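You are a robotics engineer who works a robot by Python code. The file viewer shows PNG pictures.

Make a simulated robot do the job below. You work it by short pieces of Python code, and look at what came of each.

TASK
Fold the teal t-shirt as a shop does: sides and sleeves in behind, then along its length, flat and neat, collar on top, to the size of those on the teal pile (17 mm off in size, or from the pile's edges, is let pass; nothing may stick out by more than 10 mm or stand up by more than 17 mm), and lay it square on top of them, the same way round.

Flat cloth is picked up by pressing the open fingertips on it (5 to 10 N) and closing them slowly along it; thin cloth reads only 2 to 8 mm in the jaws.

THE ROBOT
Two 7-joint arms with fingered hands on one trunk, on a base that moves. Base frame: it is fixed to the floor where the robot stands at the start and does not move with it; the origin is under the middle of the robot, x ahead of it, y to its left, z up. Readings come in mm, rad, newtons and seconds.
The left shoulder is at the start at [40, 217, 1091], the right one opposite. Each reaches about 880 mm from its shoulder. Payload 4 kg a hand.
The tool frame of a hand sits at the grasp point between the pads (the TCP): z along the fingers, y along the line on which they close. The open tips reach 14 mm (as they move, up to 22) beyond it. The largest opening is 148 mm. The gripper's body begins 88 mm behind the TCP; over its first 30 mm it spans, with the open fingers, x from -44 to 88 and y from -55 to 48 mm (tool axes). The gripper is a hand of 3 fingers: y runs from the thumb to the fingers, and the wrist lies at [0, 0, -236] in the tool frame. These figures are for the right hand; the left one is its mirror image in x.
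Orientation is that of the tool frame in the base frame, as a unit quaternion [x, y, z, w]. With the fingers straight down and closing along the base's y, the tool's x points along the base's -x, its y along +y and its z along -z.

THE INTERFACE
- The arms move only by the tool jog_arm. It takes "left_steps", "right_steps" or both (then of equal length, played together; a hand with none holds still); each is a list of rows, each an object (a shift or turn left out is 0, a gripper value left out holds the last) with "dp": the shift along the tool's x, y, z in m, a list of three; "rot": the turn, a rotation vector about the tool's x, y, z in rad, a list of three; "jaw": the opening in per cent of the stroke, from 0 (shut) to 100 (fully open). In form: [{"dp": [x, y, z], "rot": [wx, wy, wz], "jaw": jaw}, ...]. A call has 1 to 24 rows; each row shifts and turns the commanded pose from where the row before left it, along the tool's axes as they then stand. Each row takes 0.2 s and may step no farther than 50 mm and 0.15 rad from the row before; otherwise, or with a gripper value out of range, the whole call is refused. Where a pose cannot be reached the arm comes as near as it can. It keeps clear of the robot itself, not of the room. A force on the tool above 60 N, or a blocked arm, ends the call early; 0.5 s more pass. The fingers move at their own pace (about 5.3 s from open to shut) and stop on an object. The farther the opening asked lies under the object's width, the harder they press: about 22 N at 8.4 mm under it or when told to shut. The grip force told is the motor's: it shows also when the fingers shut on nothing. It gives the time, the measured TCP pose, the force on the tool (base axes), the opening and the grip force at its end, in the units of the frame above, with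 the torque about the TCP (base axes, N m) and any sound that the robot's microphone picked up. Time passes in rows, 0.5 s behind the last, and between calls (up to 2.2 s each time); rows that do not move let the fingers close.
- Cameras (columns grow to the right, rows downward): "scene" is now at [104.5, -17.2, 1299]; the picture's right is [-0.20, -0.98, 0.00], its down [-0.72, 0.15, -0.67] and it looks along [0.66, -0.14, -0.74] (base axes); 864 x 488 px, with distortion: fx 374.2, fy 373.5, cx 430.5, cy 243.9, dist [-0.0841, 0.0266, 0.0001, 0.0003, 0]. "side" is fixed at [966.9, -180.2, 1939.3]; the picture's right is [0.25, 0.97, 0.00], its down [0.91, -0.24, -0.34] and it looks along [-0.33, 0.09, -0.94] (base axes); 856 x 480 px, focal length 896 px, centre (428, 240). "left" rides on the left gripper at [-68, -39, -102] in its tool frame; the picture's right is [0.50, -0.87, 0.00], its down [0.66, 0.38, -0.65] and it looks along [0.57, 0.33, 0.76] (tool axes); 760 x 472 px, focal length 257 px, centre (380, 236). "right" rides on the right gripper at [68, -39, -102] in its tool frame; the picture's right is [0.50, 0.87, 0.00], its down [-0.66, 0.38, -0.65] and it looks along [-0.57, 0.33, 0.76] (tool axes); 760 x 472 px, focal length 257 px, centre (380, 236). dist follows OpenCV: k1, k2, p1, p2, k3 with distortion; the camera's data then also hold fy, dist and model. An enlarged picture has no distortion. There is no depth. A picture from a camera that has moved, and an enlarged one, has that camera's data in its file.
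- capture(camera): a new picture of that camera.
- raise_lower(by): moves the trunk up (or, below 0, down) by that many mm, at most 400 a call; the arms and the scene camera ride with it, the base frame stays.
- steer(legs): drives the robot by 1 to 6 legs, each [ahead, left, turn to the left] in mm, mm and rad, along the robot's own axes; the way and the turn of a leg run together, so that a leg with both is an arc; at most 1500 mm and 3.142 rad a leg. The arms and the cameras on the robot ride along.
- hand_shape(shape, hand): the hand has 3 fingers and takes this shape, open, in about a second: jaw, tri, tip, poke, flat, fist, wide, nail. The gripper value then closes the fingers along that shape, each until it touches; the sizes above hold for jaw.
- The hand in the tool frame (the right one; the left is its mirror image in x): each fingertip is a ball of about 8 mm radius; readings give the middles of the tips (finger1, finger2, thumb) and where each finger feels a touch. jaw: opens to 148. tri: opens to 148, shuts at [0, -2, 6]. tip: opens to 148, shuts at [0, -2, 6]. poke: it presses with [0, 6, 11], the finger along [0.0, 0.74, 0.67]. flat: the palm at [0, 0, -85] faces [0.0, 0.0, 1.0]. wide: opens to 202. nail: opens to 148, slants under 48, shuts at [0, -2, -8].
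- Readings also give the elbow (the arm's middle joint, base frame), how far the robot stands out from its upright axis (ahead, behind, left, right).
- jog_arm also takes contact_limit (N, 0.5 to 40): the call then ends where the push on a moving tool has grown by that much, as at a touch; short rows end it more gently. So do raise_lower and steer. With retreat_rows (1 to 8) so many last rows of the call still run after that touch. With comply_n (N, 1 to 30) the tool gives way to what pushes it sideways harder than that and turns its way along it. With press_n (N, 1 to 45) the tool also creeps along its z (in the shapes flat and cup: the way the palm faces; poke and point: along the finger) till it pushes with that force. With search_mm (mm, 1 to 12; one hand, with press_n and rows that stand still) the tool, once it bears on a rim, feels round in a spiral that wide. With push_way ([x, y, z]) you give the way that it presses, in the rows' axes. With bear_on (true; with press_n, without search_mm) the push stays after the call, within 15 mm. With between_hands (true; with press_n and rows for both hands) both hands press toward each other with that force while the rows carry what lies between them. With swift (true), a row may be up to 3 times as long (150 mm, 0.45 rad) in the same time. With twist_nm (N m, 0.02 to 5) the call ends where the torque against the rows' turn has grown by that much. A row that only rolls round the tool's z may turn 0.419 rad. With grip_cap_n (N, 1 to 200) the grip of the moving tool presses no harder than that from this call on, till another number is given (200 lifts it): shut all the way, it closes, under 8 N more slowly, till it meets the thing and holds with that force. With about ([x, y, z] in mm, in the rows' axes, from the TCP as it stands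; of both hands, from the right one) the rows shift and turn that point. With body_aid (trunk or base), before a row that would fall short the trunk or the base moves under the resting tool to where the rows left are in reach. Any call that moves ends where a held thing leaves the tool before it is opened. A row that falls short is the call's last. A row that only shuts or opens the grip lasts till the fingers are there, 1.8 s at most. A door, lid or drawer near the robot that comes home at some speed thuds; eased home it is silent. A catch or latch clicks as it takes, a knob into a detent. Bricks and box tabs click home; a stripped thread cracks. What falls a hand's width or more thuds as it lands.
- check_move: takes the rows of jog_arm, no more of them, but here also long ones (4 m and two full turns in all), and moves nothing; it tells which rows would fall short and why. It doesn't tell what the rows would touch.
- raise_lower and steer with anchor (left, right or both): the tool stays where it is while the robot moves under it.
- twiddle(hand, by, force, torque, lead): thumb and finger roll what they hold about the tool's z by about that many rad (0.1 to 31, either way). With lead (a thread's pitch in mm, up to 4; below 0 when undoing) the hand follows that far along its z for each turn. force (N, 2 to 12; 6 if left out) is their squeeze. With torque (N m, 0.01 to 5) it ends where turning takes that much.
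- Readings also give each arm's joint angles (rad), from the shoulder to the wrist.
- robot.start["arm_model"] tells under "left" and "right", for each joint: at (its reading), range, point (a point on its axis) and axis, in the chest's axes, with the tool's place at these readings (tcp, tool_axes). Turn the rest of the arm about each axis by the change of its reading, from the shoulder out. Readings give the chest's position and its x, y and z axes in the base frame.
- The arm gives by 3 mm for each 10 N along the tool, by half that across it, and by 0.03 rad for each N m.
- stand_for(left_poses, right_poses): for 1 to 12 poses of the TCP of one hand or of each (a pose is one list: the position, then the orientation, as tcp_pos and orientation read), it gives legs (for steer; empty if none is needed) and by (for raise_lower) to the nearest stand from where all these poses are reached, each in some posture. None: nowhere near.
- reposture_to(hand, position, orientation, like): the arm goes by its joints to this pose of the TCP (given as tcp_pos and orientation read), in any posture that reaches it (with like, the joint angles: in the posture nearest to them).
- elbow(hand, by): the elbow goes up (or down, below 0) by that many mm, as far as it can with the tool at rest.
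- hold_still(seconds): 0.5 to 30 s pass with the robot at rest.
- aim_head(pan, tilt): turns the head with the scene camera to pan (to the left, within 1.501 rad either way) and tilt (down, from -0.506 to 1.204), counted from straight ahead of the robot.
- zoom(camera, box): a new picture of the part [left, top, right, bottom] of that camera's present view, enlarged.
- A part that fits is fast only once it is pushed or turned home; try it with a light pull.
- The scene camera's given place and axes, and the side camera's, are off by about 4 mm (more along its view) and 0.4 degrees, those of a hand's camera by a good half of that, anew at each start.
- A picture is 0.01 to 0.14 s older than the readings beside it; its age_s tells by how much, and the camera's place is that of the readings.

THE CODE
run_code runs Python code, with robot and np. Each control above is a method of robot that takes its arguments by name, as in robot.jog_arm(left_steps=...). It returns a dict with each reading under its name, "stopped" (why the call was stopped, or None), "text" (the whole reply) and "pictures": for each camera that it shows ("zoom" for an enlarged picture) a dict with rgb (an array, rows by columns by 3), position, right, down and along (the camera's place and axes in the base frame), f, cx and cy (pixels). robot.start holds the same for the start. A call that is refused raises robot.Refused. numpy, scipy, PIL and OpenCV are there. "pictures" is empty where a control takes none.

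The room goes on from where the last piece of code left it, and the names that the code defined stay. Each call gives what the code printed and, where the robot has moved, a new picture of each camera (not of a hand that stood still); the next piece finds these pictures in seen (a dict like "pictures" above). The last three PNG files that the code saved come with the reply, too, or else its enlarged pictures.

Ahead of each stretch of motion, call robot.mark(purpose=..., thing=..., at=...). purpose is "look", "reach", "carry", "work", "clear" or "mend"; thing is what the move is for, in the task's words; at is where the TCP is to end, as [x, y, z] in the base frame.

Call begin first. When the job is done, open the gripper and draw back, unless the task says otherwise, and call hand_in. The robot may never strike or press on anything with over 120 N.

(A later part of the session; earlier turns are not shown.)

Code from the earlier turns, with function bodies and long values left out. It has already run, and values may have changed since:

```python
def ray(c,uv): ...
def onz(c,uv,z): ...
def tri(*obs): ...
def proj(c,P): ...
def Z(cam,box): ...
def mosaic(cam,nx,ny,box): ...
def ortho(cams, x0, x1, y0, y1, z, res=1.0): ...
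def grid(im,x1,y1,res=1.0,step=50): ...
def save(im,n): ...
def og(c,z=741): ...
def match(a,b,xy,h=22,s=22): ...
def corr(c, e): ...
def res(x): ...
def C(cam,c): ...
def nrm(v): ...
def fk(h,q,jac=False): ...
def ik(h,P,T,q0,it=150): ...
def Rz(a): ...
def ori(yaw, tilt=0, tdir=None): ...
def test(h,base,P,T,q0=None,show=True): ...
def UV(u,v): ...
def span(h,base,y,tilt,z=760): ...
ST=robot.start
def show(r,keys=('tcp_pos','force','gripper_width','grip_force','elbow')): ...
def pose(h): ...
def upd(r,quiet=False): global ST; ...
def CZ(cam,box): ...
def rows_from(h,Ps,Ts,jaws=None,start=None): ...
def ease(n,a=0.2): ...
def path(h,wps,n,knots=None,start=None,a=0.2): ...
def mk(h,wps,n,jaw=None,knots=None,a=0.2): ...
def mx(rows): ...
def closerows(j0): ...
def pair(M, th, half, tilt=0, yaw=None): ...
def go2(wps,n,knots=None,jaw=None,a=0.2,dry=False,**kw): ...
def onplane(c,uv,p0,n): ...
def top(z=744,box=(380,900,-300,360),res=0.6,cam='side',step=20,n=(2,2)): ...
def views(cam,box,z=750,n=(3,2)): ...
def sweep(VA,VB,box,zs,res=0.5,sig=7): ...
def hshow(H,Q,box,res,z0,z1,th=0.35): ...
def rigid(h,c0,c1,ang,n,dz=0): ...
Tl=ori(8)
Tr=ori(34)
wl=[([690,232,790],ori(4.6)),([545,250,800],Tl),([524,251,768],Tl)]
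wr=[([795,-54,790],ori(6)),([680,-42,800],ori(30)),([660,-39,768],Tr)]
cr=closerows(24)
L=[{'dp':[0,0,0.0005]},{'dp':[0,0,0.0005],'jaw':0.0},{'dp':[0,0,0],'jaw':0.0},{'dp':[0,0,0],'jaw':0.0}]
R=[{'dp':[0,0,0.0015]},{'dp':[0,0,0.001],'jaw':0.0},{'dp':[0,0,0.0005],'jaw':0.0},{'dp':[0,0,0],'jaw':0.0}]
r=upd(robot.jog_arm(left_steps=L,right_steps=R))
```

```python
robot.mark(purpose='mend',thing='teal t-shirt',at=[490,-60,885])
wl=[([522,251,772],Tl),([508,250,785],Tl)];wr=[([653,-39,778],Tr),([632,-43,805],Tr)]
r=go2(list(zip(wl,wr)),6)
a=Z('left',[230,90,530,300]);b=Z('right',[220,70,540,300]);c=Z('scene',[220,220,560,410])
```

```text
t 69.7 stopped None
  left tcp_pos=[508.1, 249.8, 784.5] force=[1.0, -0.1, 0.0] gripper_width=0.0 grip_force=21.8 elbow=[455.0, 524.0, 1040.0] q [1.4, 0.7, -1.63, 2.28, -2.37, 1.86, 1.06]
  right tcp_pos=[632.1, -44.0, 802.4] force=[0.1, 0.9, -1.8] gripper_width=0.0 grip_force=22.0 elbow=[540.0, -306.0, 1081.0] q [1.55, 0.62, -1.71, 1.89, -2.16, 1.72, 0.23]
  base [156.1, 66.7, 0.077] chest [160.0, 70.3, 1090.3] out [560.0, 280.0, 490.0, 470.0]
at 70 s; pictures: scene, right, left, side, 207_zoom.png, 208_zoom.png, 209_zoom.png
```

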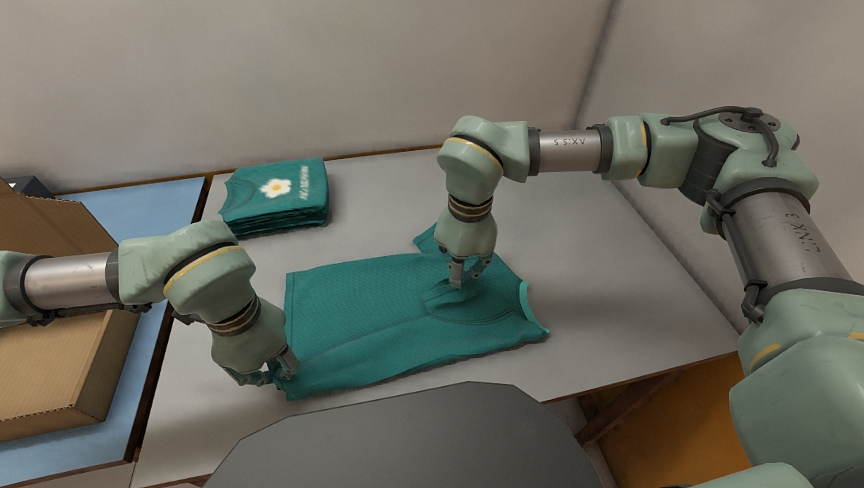

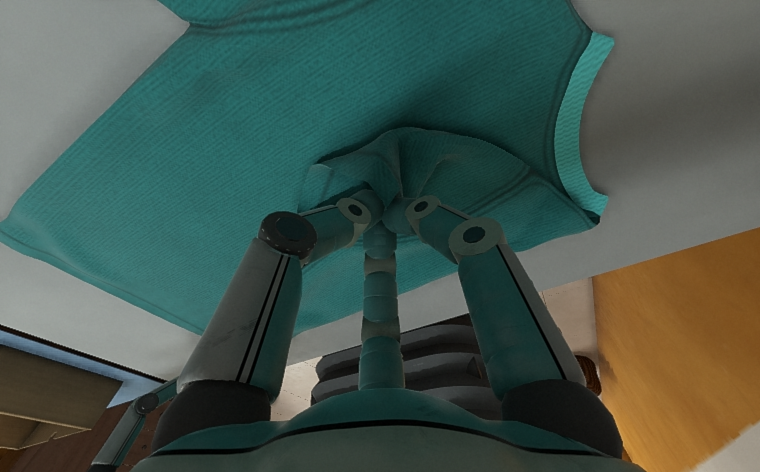

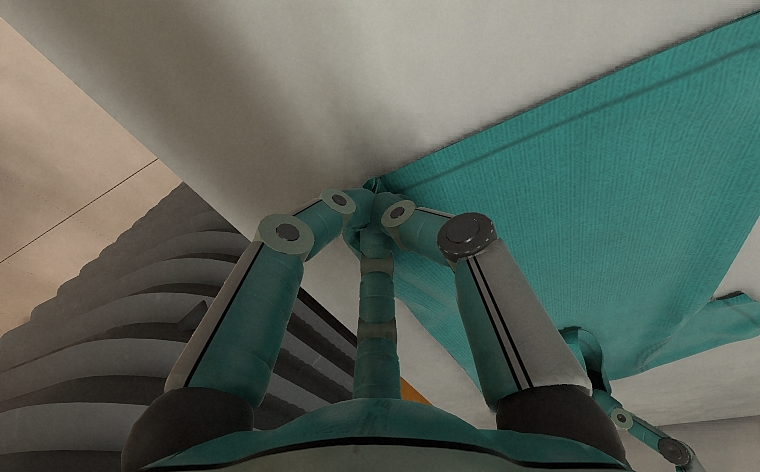

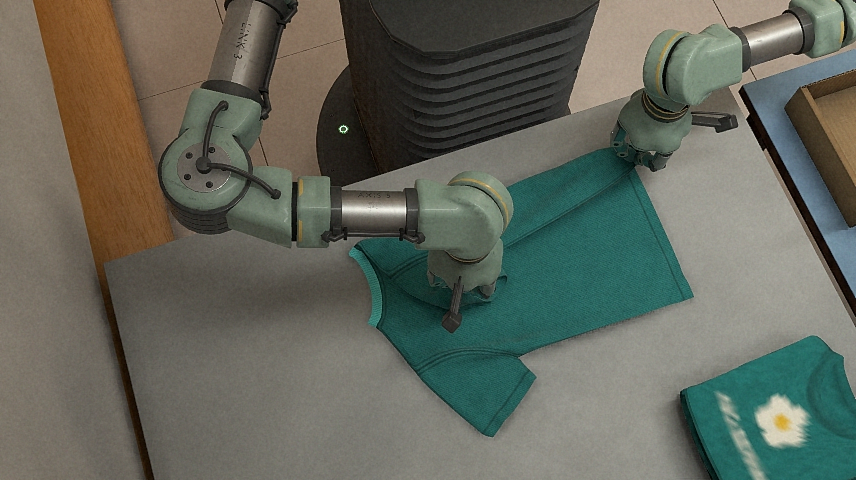

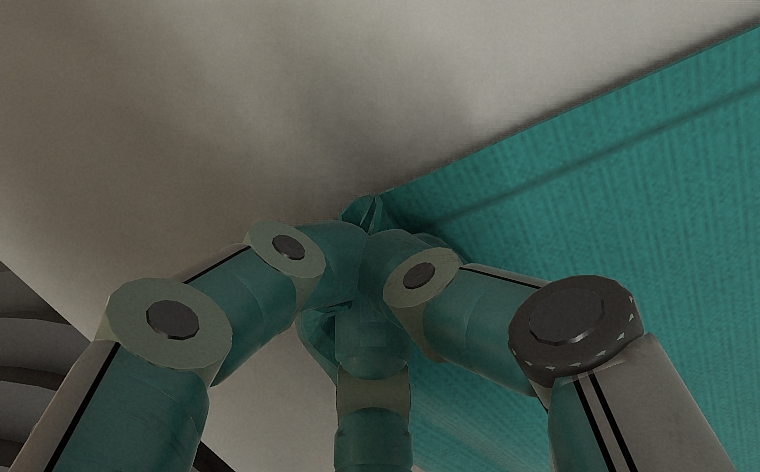

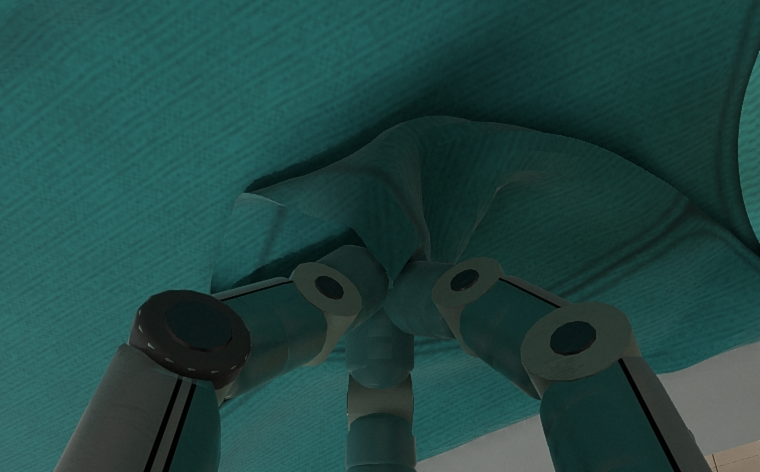

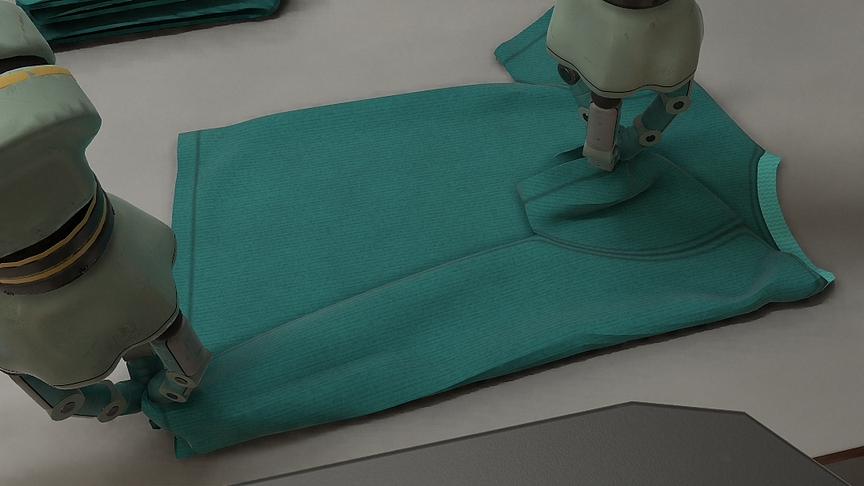

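```python
Tr2=ori(28);Tl2=ori(4)
wl=[([485,248,803],Tl),([460,245,815],Tl2)];wr=[([565,-52,872],ori(31)),([490,-61,900],Tr2)]
r=go2(list(zip(wl,wr)),12)
save(top(box=(420,880,-220,320),res=0.5),'a.png')
save(Z('left',[230,90,530,300])['rgb'],'b.png');save(Z('right',[200,40,600,330])['rgb'],'c.png')
```

```text
t 74.2 stopped None
  left tcp_pos=[460.4, 244.9, 815.3] force=[0.6, 0.6, -0.8] gripper_width=0.0 grip_force=22.0 elbow=[457.0, 525.0, 1054.0] q [1.45, 0.7, -1.59, 2.46, -2.33, 1.92, 1.12]
  right tcp_pos=[490.1, -60.4, 899.9] force=[0.2, 1.1, -0.8] gripper_width=1.6 grip_force=2.9 elbow=[520.0, -337.0, 1130.0] q [1.7, 0.72, -1.52, 2.44, -2.05, 1.93, 0.7]
  base [156.1, 66.7, 0.077] chest [159.6, 70.3, 1090.3] out [410.0, 280.0, 490.0, 500.0]
at 74 s; pictures: scene, right, left, side, a.png, b.png, c.png
```

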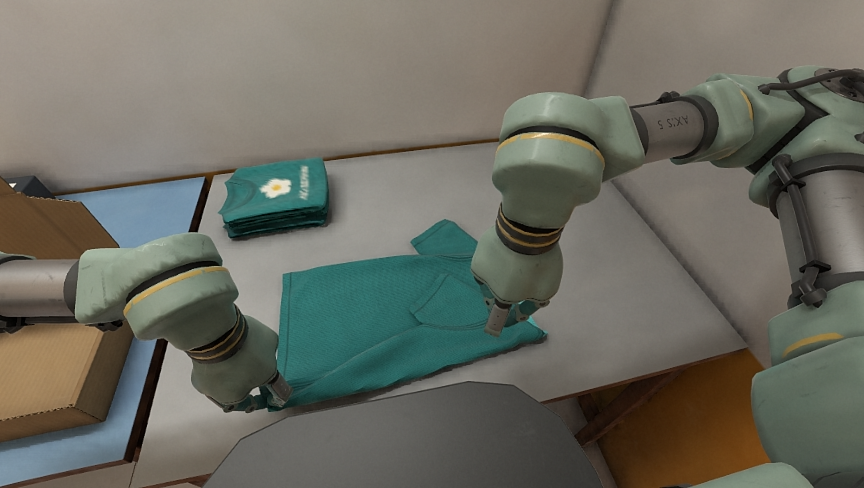

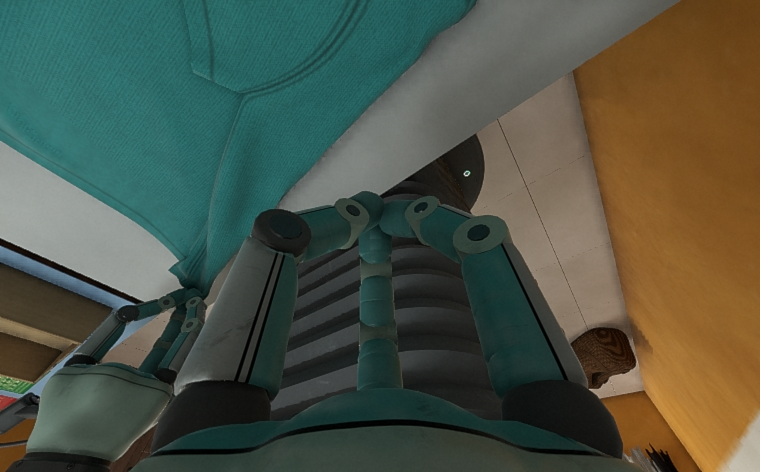

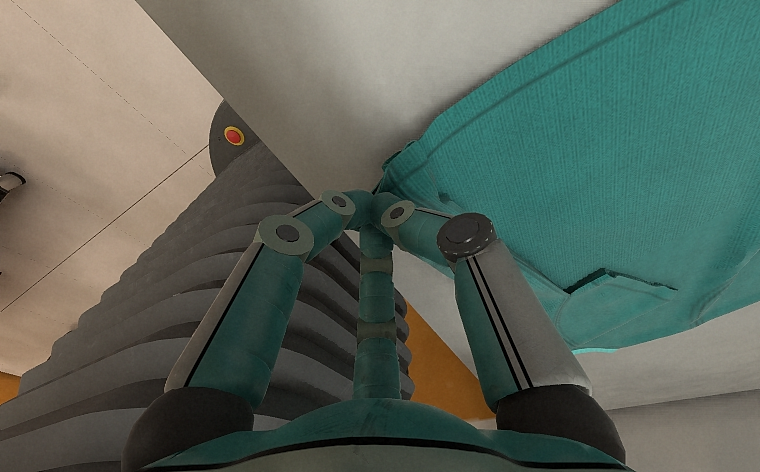

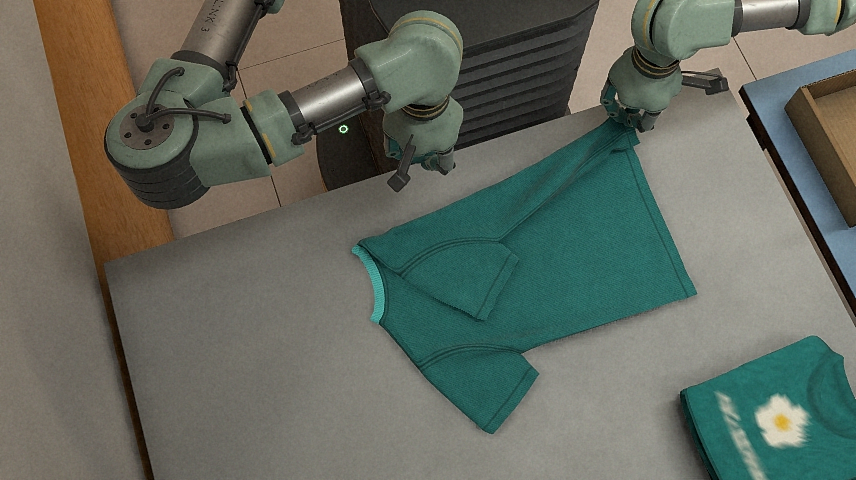

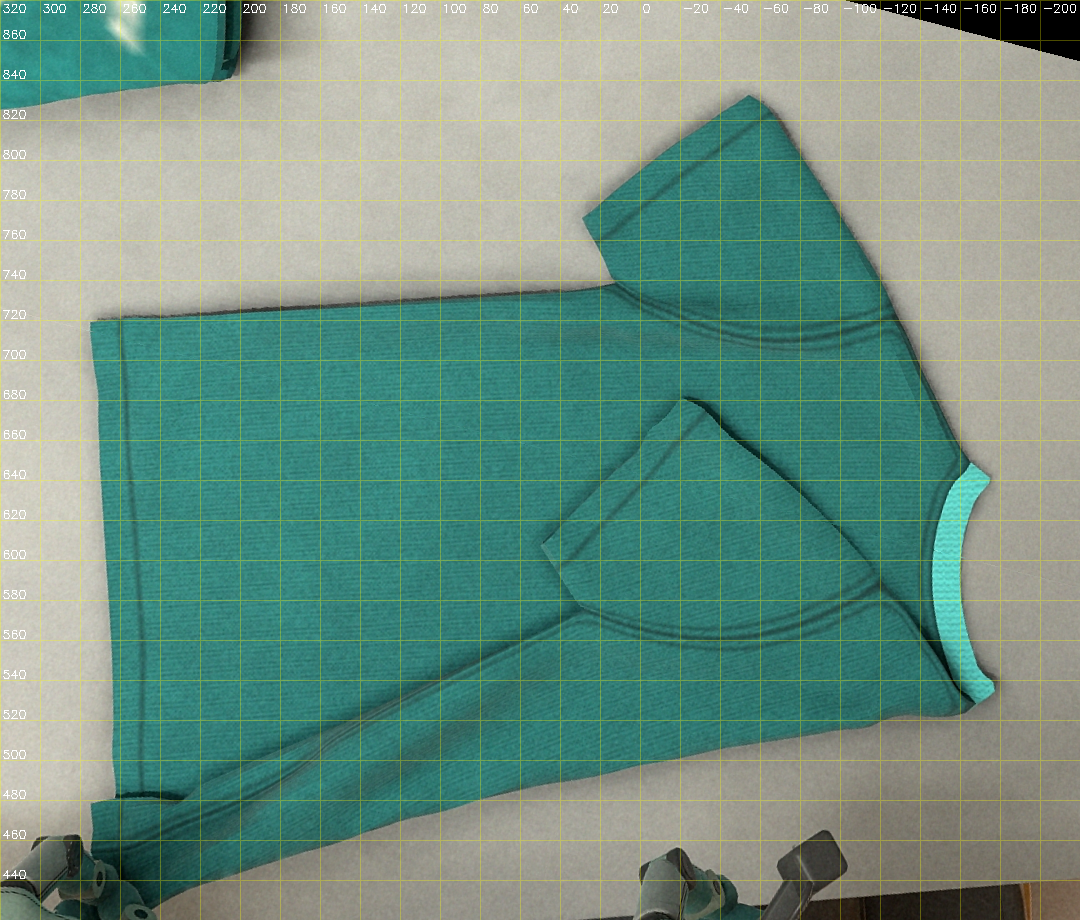

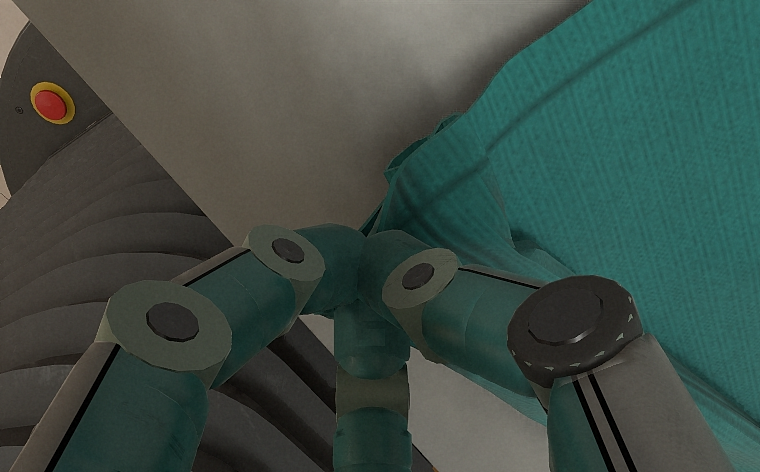

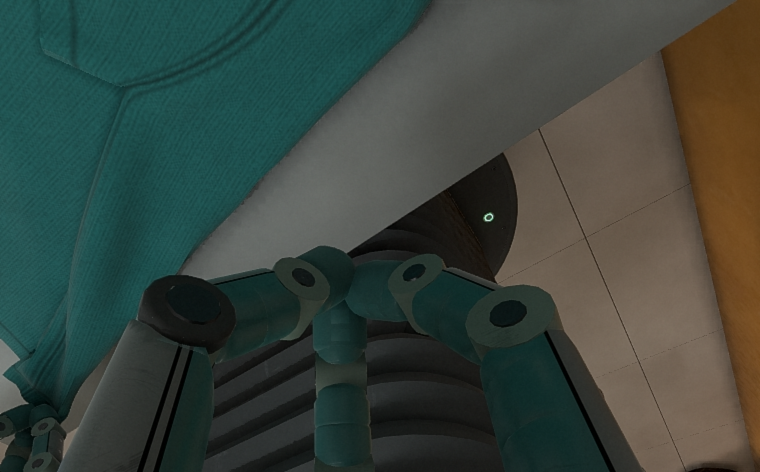

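```python
bx=(500,720,-190,80)
VA=views('side',bx,n=(2,2));VB=views('scene',bx,n=(2,2))
H,Q=sweep(VA,VB,bx,np.arange(738,775,1.0),res=0.4,sig=7)
save(np.hstack([grid(np.clip(ortho(VA,*bx,750,0.4)*1.5,0,255).astype(np.uint8),720,80,0.4,20),hshow(H,Q,bx,0.4,740,770)]),'a.png')
save(np.clip(Z('left',[520,230,720,370])['rgb']*1.3,0,255).astype(np.uint8),'b.png')
save(np.clip(Z('right',[100,180,300,330])['rgb']*1.5,0,255).astype(np.uint8),'c.png')
print(ST['text'])
```

```text
time_s: 74.2
left_tcp_pos: [460.4, 244.9, 815.3]
left_orientation: [0.73, -0.683, 0.0, 0.001]
left_force: [0.6, 0.6, -0.8]
left_torque: [-0.08, 0.1, 0.01]
left_gripper_width: 0.0
left_grip_force: 22.0
left_shape: jaw
left_fingertips: [[-5.3, 6.1, 8.3], [6.9, 4.9, 6.6], [0.0, -2.8, 6.3]]
left_joint angles: [1.449, 0.705, -1.59, 2.459, -2.33, 1.922, 1.122]
left_elbow: [457.0, 525.0, 1054.0]
right_tcp_pos: [490.1, -60.4, 899.9]
right_orientation: [0.856, -0.517, 0.003, -0.001]
right_force: [0.2, 1.1, -0.8]
right_torque: [-0.14, 0.02, -0.01]
right_gripper_width: 1.6
right_grip_force: 2.9
right_shape: jaw
right_fingertips: [[2.2, 4.5, 4.5], [-10.4, 0.6, 5.9], [-0.1, -7.2, 4.8]]
right_joint angles: [1.696, 0.719, -1.522, 2.443, -2.046, 1.932, 0.695]
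right_elbow: [520.0, -337.0, 1130.0]
left joints allow a turn about the tool's z of: [4.712, -2.443]
right joints allow a turn about the tool's z of: [2.793, -3.84]
trunk travel left (down, up): [-261.0, 245.0]
robot x, y, heading: [156.1, 66.7, 0.077]
stands out: [410.0, 280.0, 490.0, 500.0]
chest position: [159.6, 70.3, 1090.3]
chest axes: [[0.997, 0.0769, -0.0039], [-0.0769, 0.997, 0.0], [0.0039, 0.0003, 1.0]]
head pan, tilt: [-0.204, 0.826]
at 74 s; pictures: a.png, b.png, c.png
```

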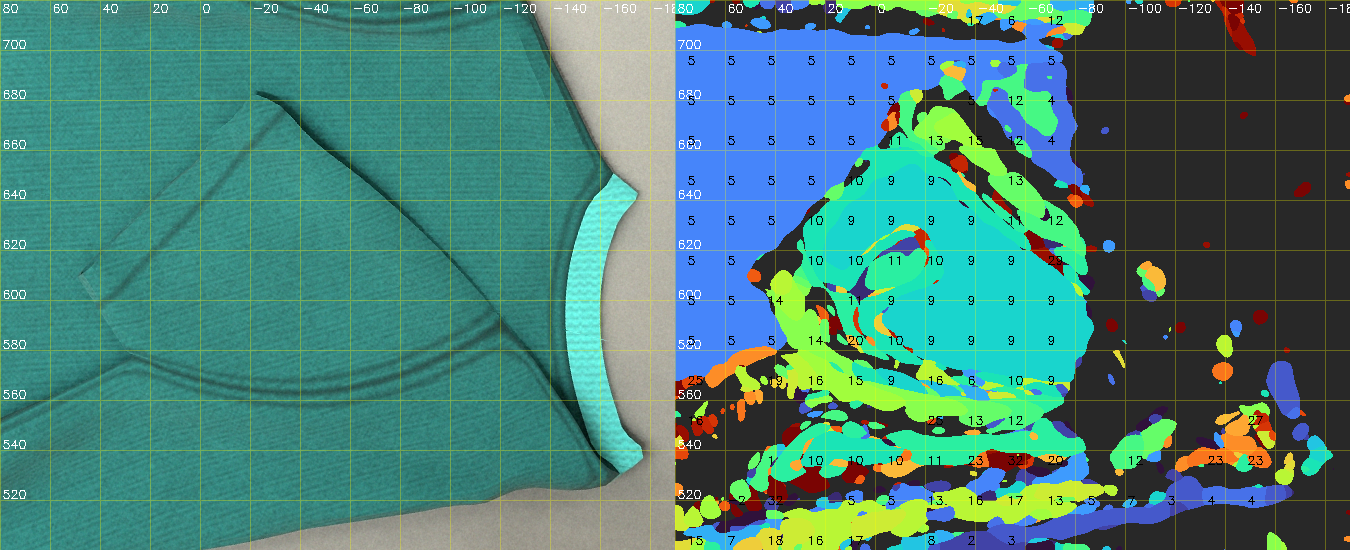

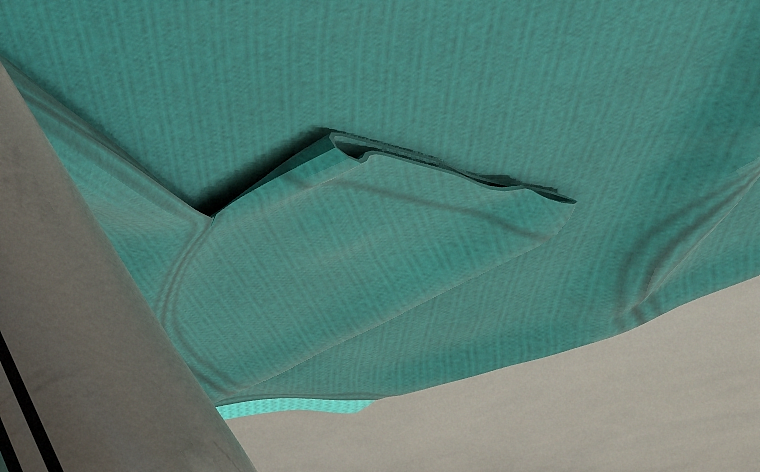

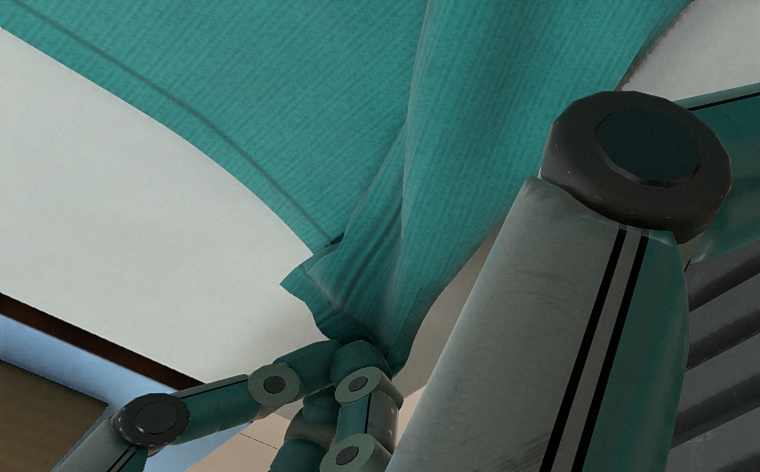

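```python
def go1(h,wps,n,knots=None,jaw=None,a=0.2,dry=False,quiet=False,**kw):
    rows=mk(h,wps,n,jaw,knots,a);arg={h+'_steps':rows}
    t=robot.check_move(**arg)['text']
    if dry or not t.startswith('every row is in reach'):
        print(mx(rows),t);return None
    return upd(robot.jog_arm(**arg,**kw),quiet)
def tips(h):
    P,T=pose(h);return [(P+T@np.array(f)).round(1).tolist() for f in ST[h+'_fingertips']]
robot.mark(purpose='mend',thing='teal t-shirt',at=[654,-43,759])
Tr=ori(16.5,2,-43.5)
r=go1('right',[([635,-46,815],Tr),([654,-43,766],Tr)],11,jaw=31,knots=[0,0.72,1])
print(tips('right'));f0=r['right_force']
r=go1('right',[([654,-43,759],Tr)],3)
print(tips('right'),np.array(r['right_force'])-f0)
b=Z('right',[240,110,500,290])
```

```text
t 77.3 stopped None
  left tcp_pos=[460.4, 244.9, 815.1] force=[0.8, 0.4, -0.8] gripper_width=0.0 grip_force=22.0 elbow=[457.0, 524.0, 1054.1] q [1.45, 0.7, -1.59, 2.46, -2.33, 1.92, 1.12]
  right tcp_pos=[653.0, -42.7, 765.2] force=[0.4, 0.4, -0.8] gripper_width=46.5 grip_force=0.1 elbow=[544.0, -294.0, 1053.0] q [1.46, 0.58, -1.7, 1.8, -2.26, 1.71, 0.5]
  base [156.1, 66.7, 0.077] chest [160.1, 70.4, 1090.3] out [560.0, 280.0, 490.0, 460.0]
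[[646.4, -72.9, 759.8], [629.7, -21.3, 758.6], [683.3, -34.3, 759.9]]
t 78.5 stopped None
  left tcp_pos=[460.4, 245.0, 815.0] force=[0.7, 0.6, -0.5] gripper_width=0.0 grip_force=21.6 elbow=[457.0, 525.0, 1054.0] q [1.45, 0.7, -1.59, 2.46, -2.33, 1.92, 1.12]
  right tcp_pos=[653.8, -43.0, 759.3] force=[-0.3, 1.6, 0.2] gripper_width=47.1 grip_force=0.0 elbow=[543.0, -293.0, 1049.0] q [1.45, 0.58, -1.7, 1.79, -2.26, 1.7, 0.5]
  base [156.1, 66.7, 0.077] chest [160.0, 70.5, 1090.3] out [560.0, 280.0, 490.0, 460.0]
[[647.2, -73.2, 753.8], [630.5, -21.4, 752.4], [684.1, -34.6, 753.9]] [-0.7  1.2  1. ]
at 78 s; pictures: scene, right, side, 237_zoom.png
```

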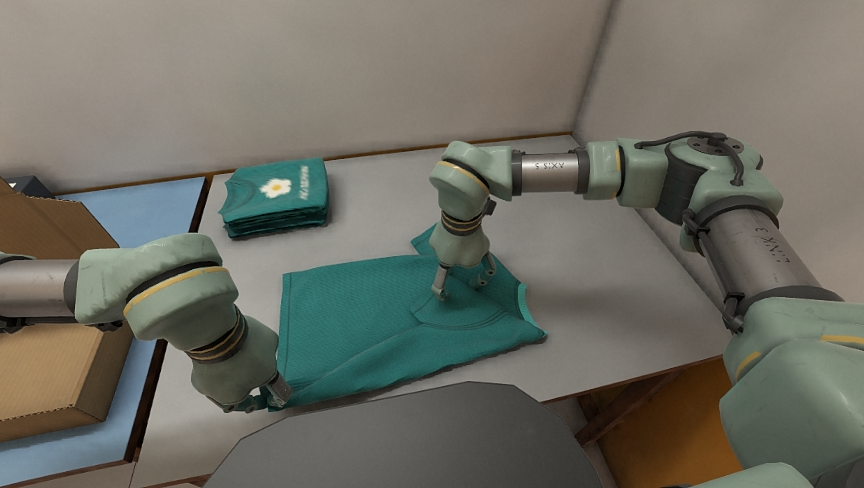

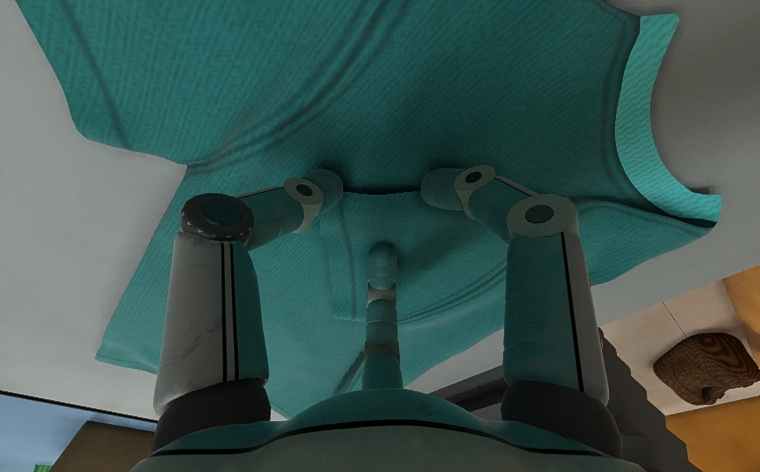

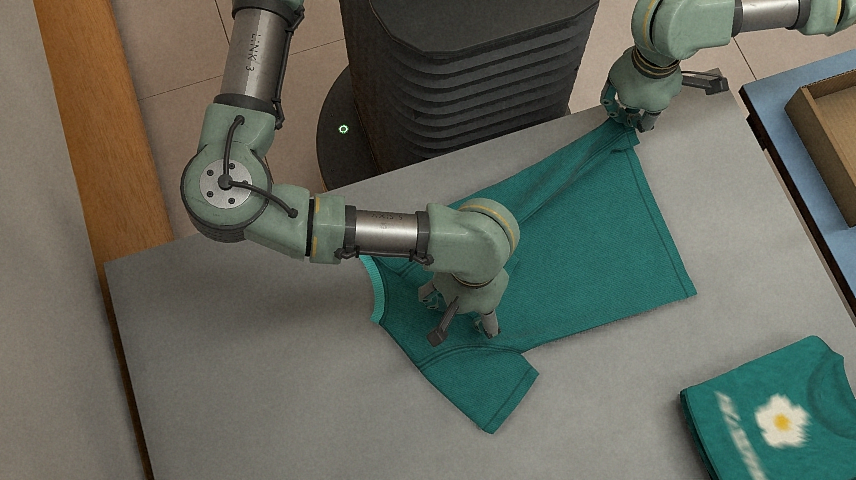

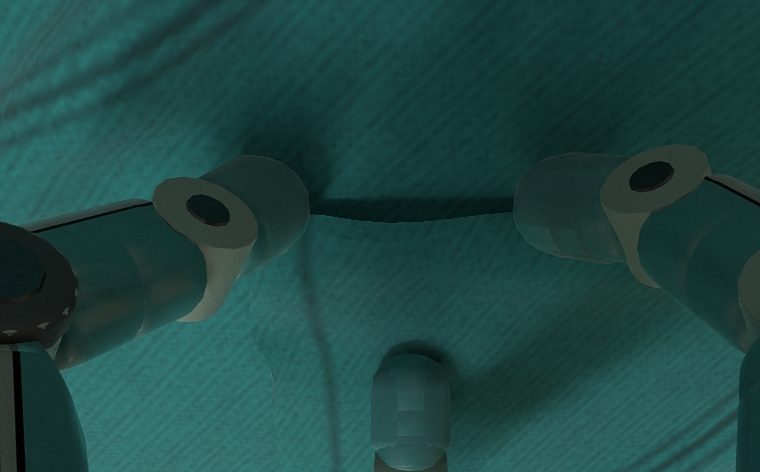

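```python
cr=closerows(31);cr[0]['dp']=[0,0,0.0005]
r=upd(robot.jog_arm(right_steps=cr))
print(r['right_fingertips'])
b=Z('right',[240,110,500,290]);c=Z('left',[520,230,720,370])
```

```text
t 81.3 stopped None
  left tcp_pos=[460.4, 244.9, 815.1] force=[0.8, 0.7, -0.8] gripper_width=0.0 grip_force=22.0 elbow=[457.0, 524.0, 1054.0] q [1.45, 0.7, -1.59, 2.46, -2.33, 1.92, 1.12]
  right tcp_pos=[653.9, -42.8, 759.0] force=[0.3, 1.3, 0.2] gripper_width=3.4 grip_force=0.0 elbow=[543.0, -293.0, 1049.0] q [1.45, 0.58, -1.7, 1.79, -2.26, 1.7, 0.5]
  base [156.1, 66.7, 0.077] chest [160.1, 70.4, 1090.3] out [560.0, 280.0, 490.0, 460.0]
[[7.8, 4.8, 6.5], [-8.0, 3.1, 5.2], [0.0, -9.7, 5.3]]
at 82 s; pictures: scene, right, side, 240_zoom.png, 241_zoom.png
```

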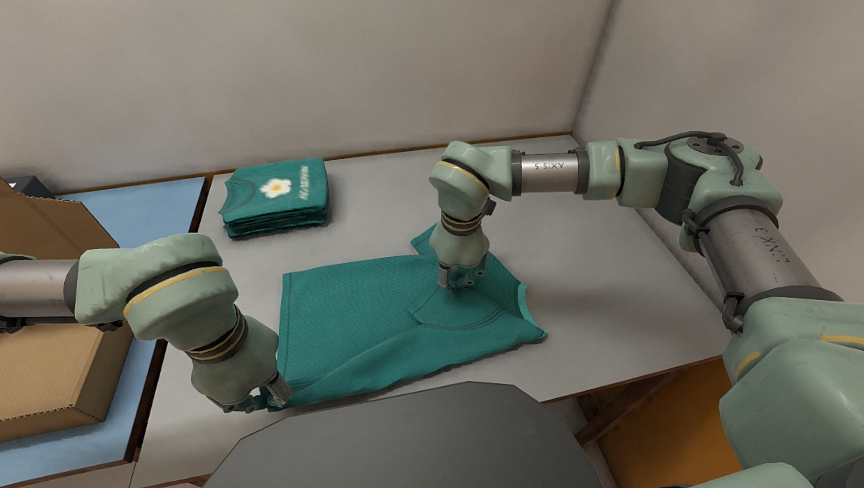

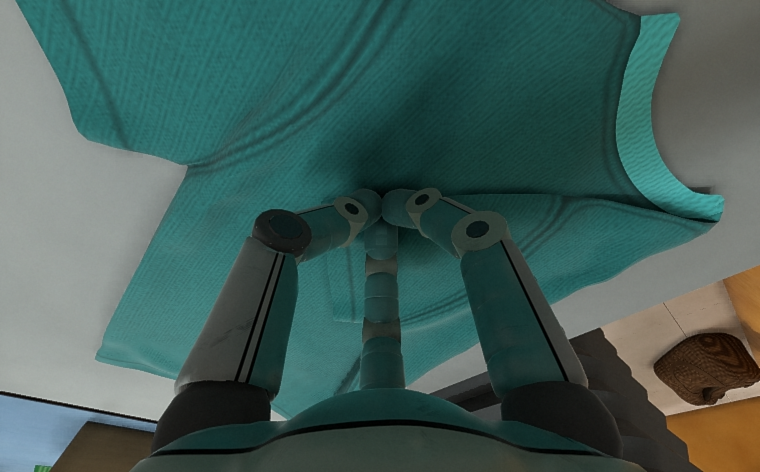

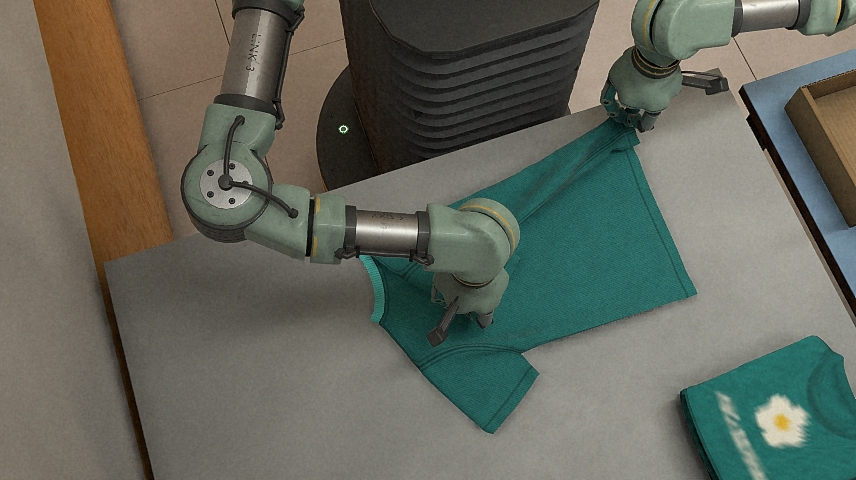

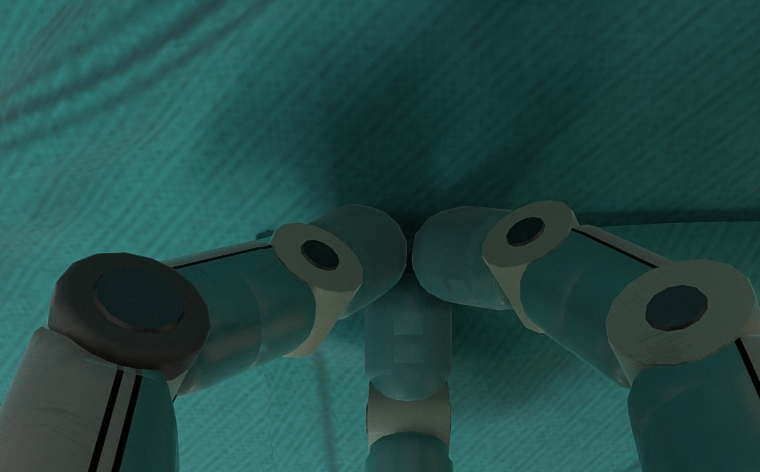

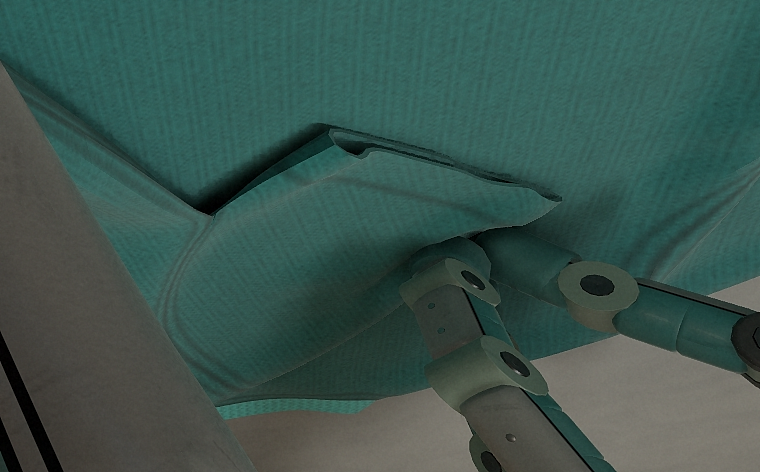

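```python
Tr=ori(16.5,4,-43.5)
r=go1('right',[([654.5,-43.5,761],ori(16.5,3,-43.5))],3,jaw=31,quiet=True)
r=upd(robot.jog_arm(right_steps=[{'dp':[0,0,0],'jaw':31.0}]),True)
f0=r['right_force'];print(tips('right'))
r=go1('right',[([654,-43,757.6],Tr)],3)
print(tips('right'),np.array(r['right_force'])-f0)
b=Z('right',[240,110,500,290]);c=Z('left',[520,230,720,370])
```

```text
[[647.0, -74.5, 755.8], [632.5, -22.5, 754.1], [684.0, -35.0, 755.6]]
t 84.0 stopped None
  left tcp_pos=[460.2, 245.1, 815.1] force=[0.8, 0.6, -0.8] gripper_width=0.0 grip_force=22.2 elbow=[457.0, 525.0, 1054.0] q [1.45, 0.7, -1.59, 2.46, -2.33, 1.92, 1.12]
  right tcp_pos=[653.4, -42.8, 759.0] force=[-0.6, 0.6, 3.4] gripper_width=46.8 grip_force=0.0 elbow=[545.0, -291.0, 1050.0] q [1.46, 0.57, -1.72, 1.81, -2.3, 1.71, 0.54]
  base [156.1, 66.7, 0.077] chest [159.7, 70.7, 1090.3] out [560.0, 280.0, 490.0, 460.0]
[[645.6, -73.4, 754.2], [632.1, -23.0, 751.8], [682.8, -34.1, 754.1]] [-0.1  0.   3.9]
at 84 s; pictures: scene, right, side, 248_zoom.png, 249_zoom.png
```

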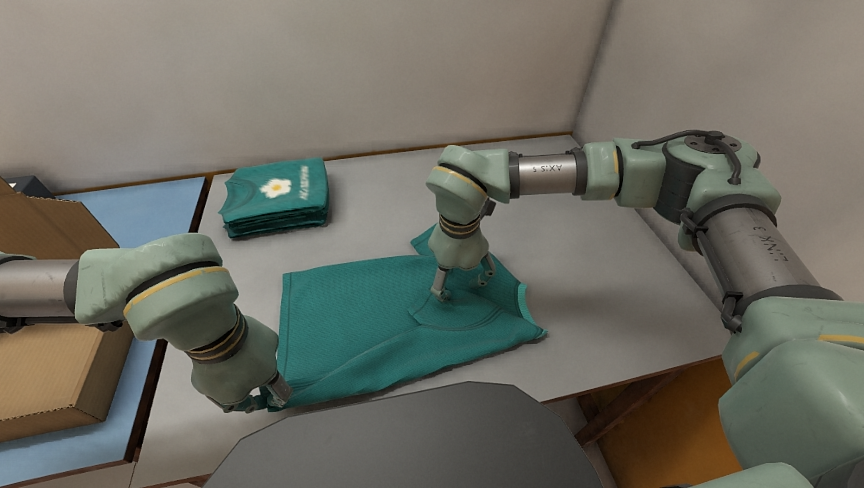

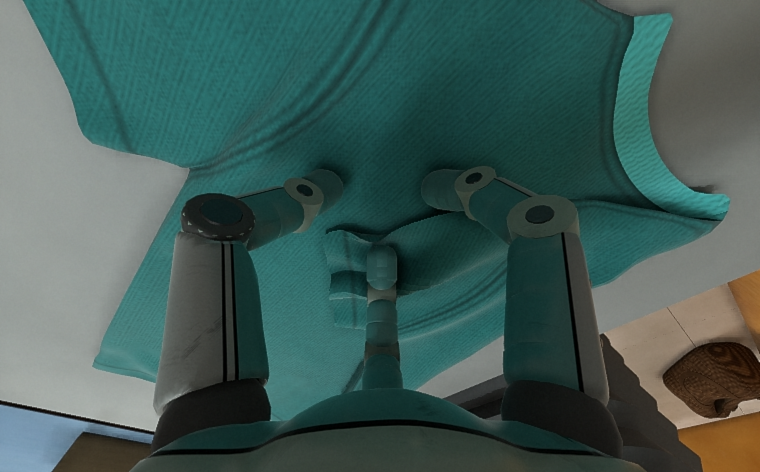

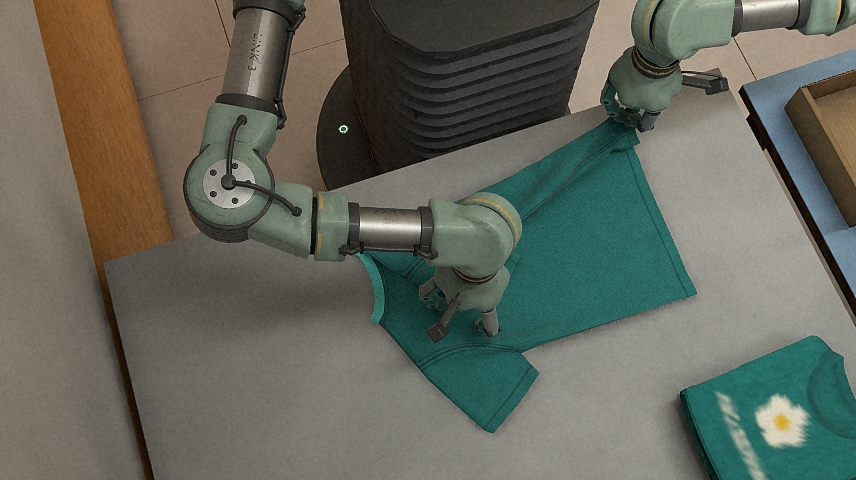

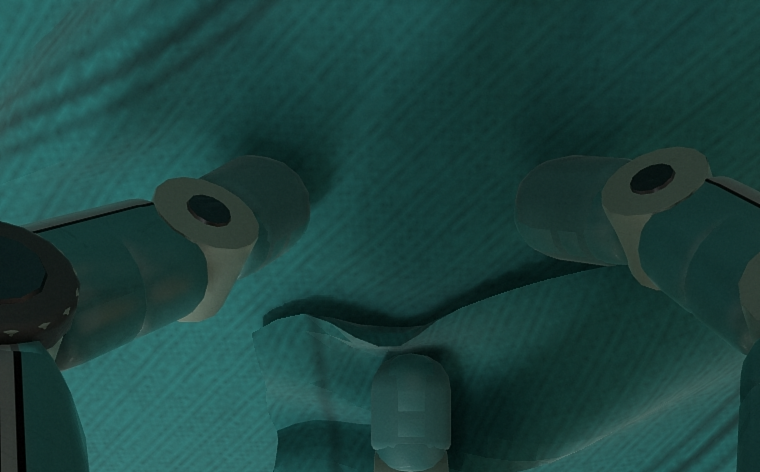

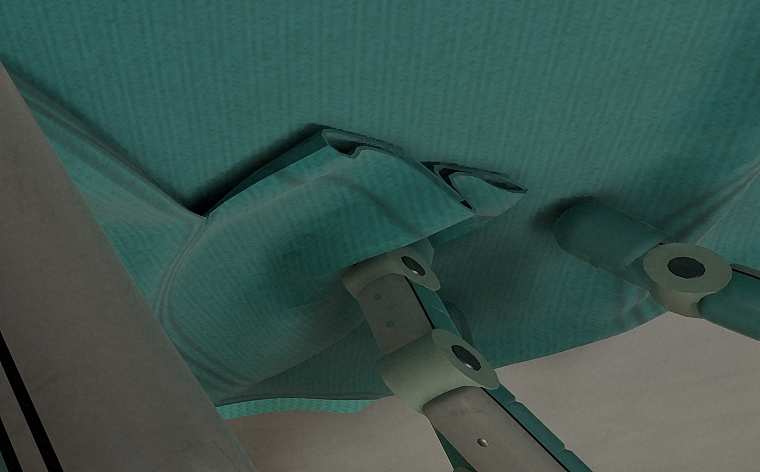

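```python
bR=C('right',b);cL=C('left',c)
zz=CZ('right',[300,230,440,350]);save(np.clip(zz['rgb']*2.0,0,255).astype(np.uint8),'a.png')
print('corner',tri((bR,(253,332)),(cL,(527,190))))
print('apex',tri((bR,(277,428)),(cL,(472,211))))
z2_=CZ('scene',[390,255,520,340]);save(np.clip(z2_['rgb']*1.6,0,255).astype(np.uint8),'b.png')
```

```text
corner (array([664.7,  -8.3, 748.4]), [0.3, 0.3])
apex (array([645.2,   2.9, 756.3]), [1.2, 1.2])
at 84 s; pictures: a.png, b.png
```

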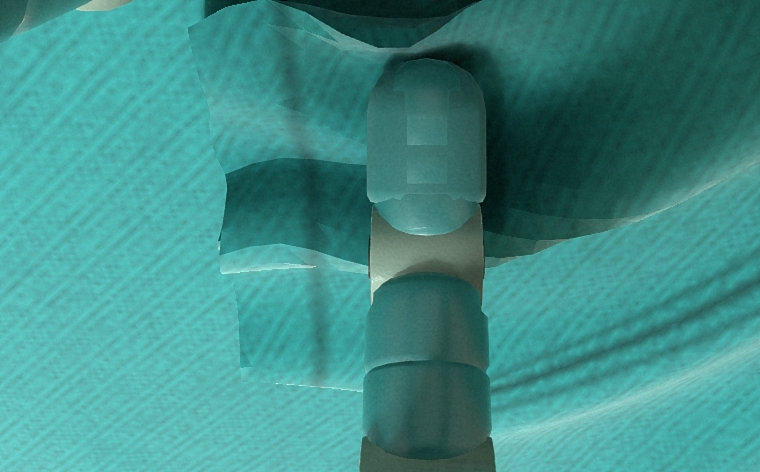

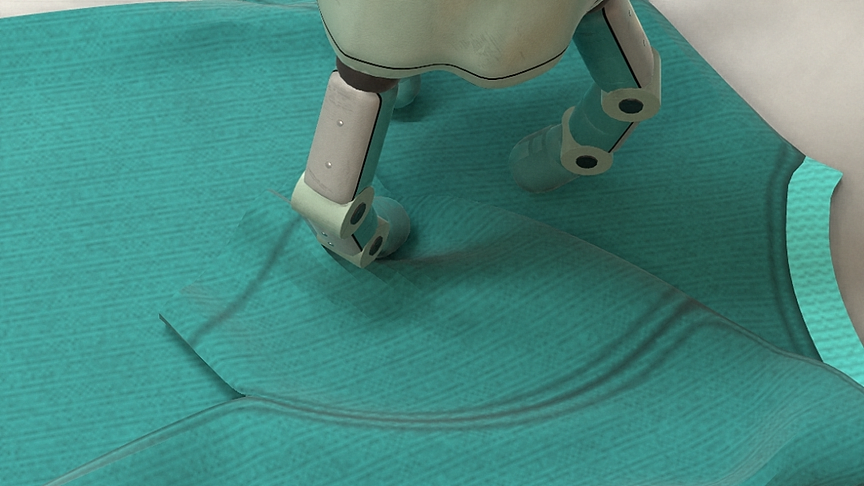

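```python
Tr=ori(16.5,3,-43.5)
r=go1('right',[([655,-44,778],Tr),([636,-28,785],Tr)],5,jaw=37)
print(tips('right'))
b=CZ('right',[240,110,500,330]);c=CZ('left',[520,230,720,370]);d=CZ('scene',[390,255,520,340])
save(grid(np.clip(ortho(b,570,720,-110,60,752,0.25)*2.0,0,255).astype(np.uint8),720,60,0.25,10),'a.png');save(c['rgb'],'b.png');save(np.clip(d['rgb']*1.6,0,255).astype(np.uint8),'c.png')
```

```text
t 85.4 stopped None
  left tcp_pos=[460.4, 245.1, 815.1] force=[0.6, 0.5, -0.7] gripper_width=0.0 grip_force=21.8 elbow=[457.0, 524.0, 1054.0] q [1.45, 0.7, -1.59, 2.46, -2.33, 1.92, 1.12]
  right tcp_pos=[636.0, -28.0, 783.5] force=[-0.6, 0.3, -0.9] gripper_width=55.8 grip_force=0.1 elbow=[549.0, -284.0, 1064.0] q [1.5, 0.55, -1.7, 1.88, -2.28, 1.76, 0.58]
  base [156.1, 66.7, 0.077] chest [160.0, 70.7, 1090.3] out [540.0, 280.0, 490.0, 450.0]
[[628.6, -61.9, 778.6], [610.0, -4.3, 775.7], [669.8, -18.2, 778.8]]
at 85 s; pictures: scene, right, side, a.png, b.png, c.png
```

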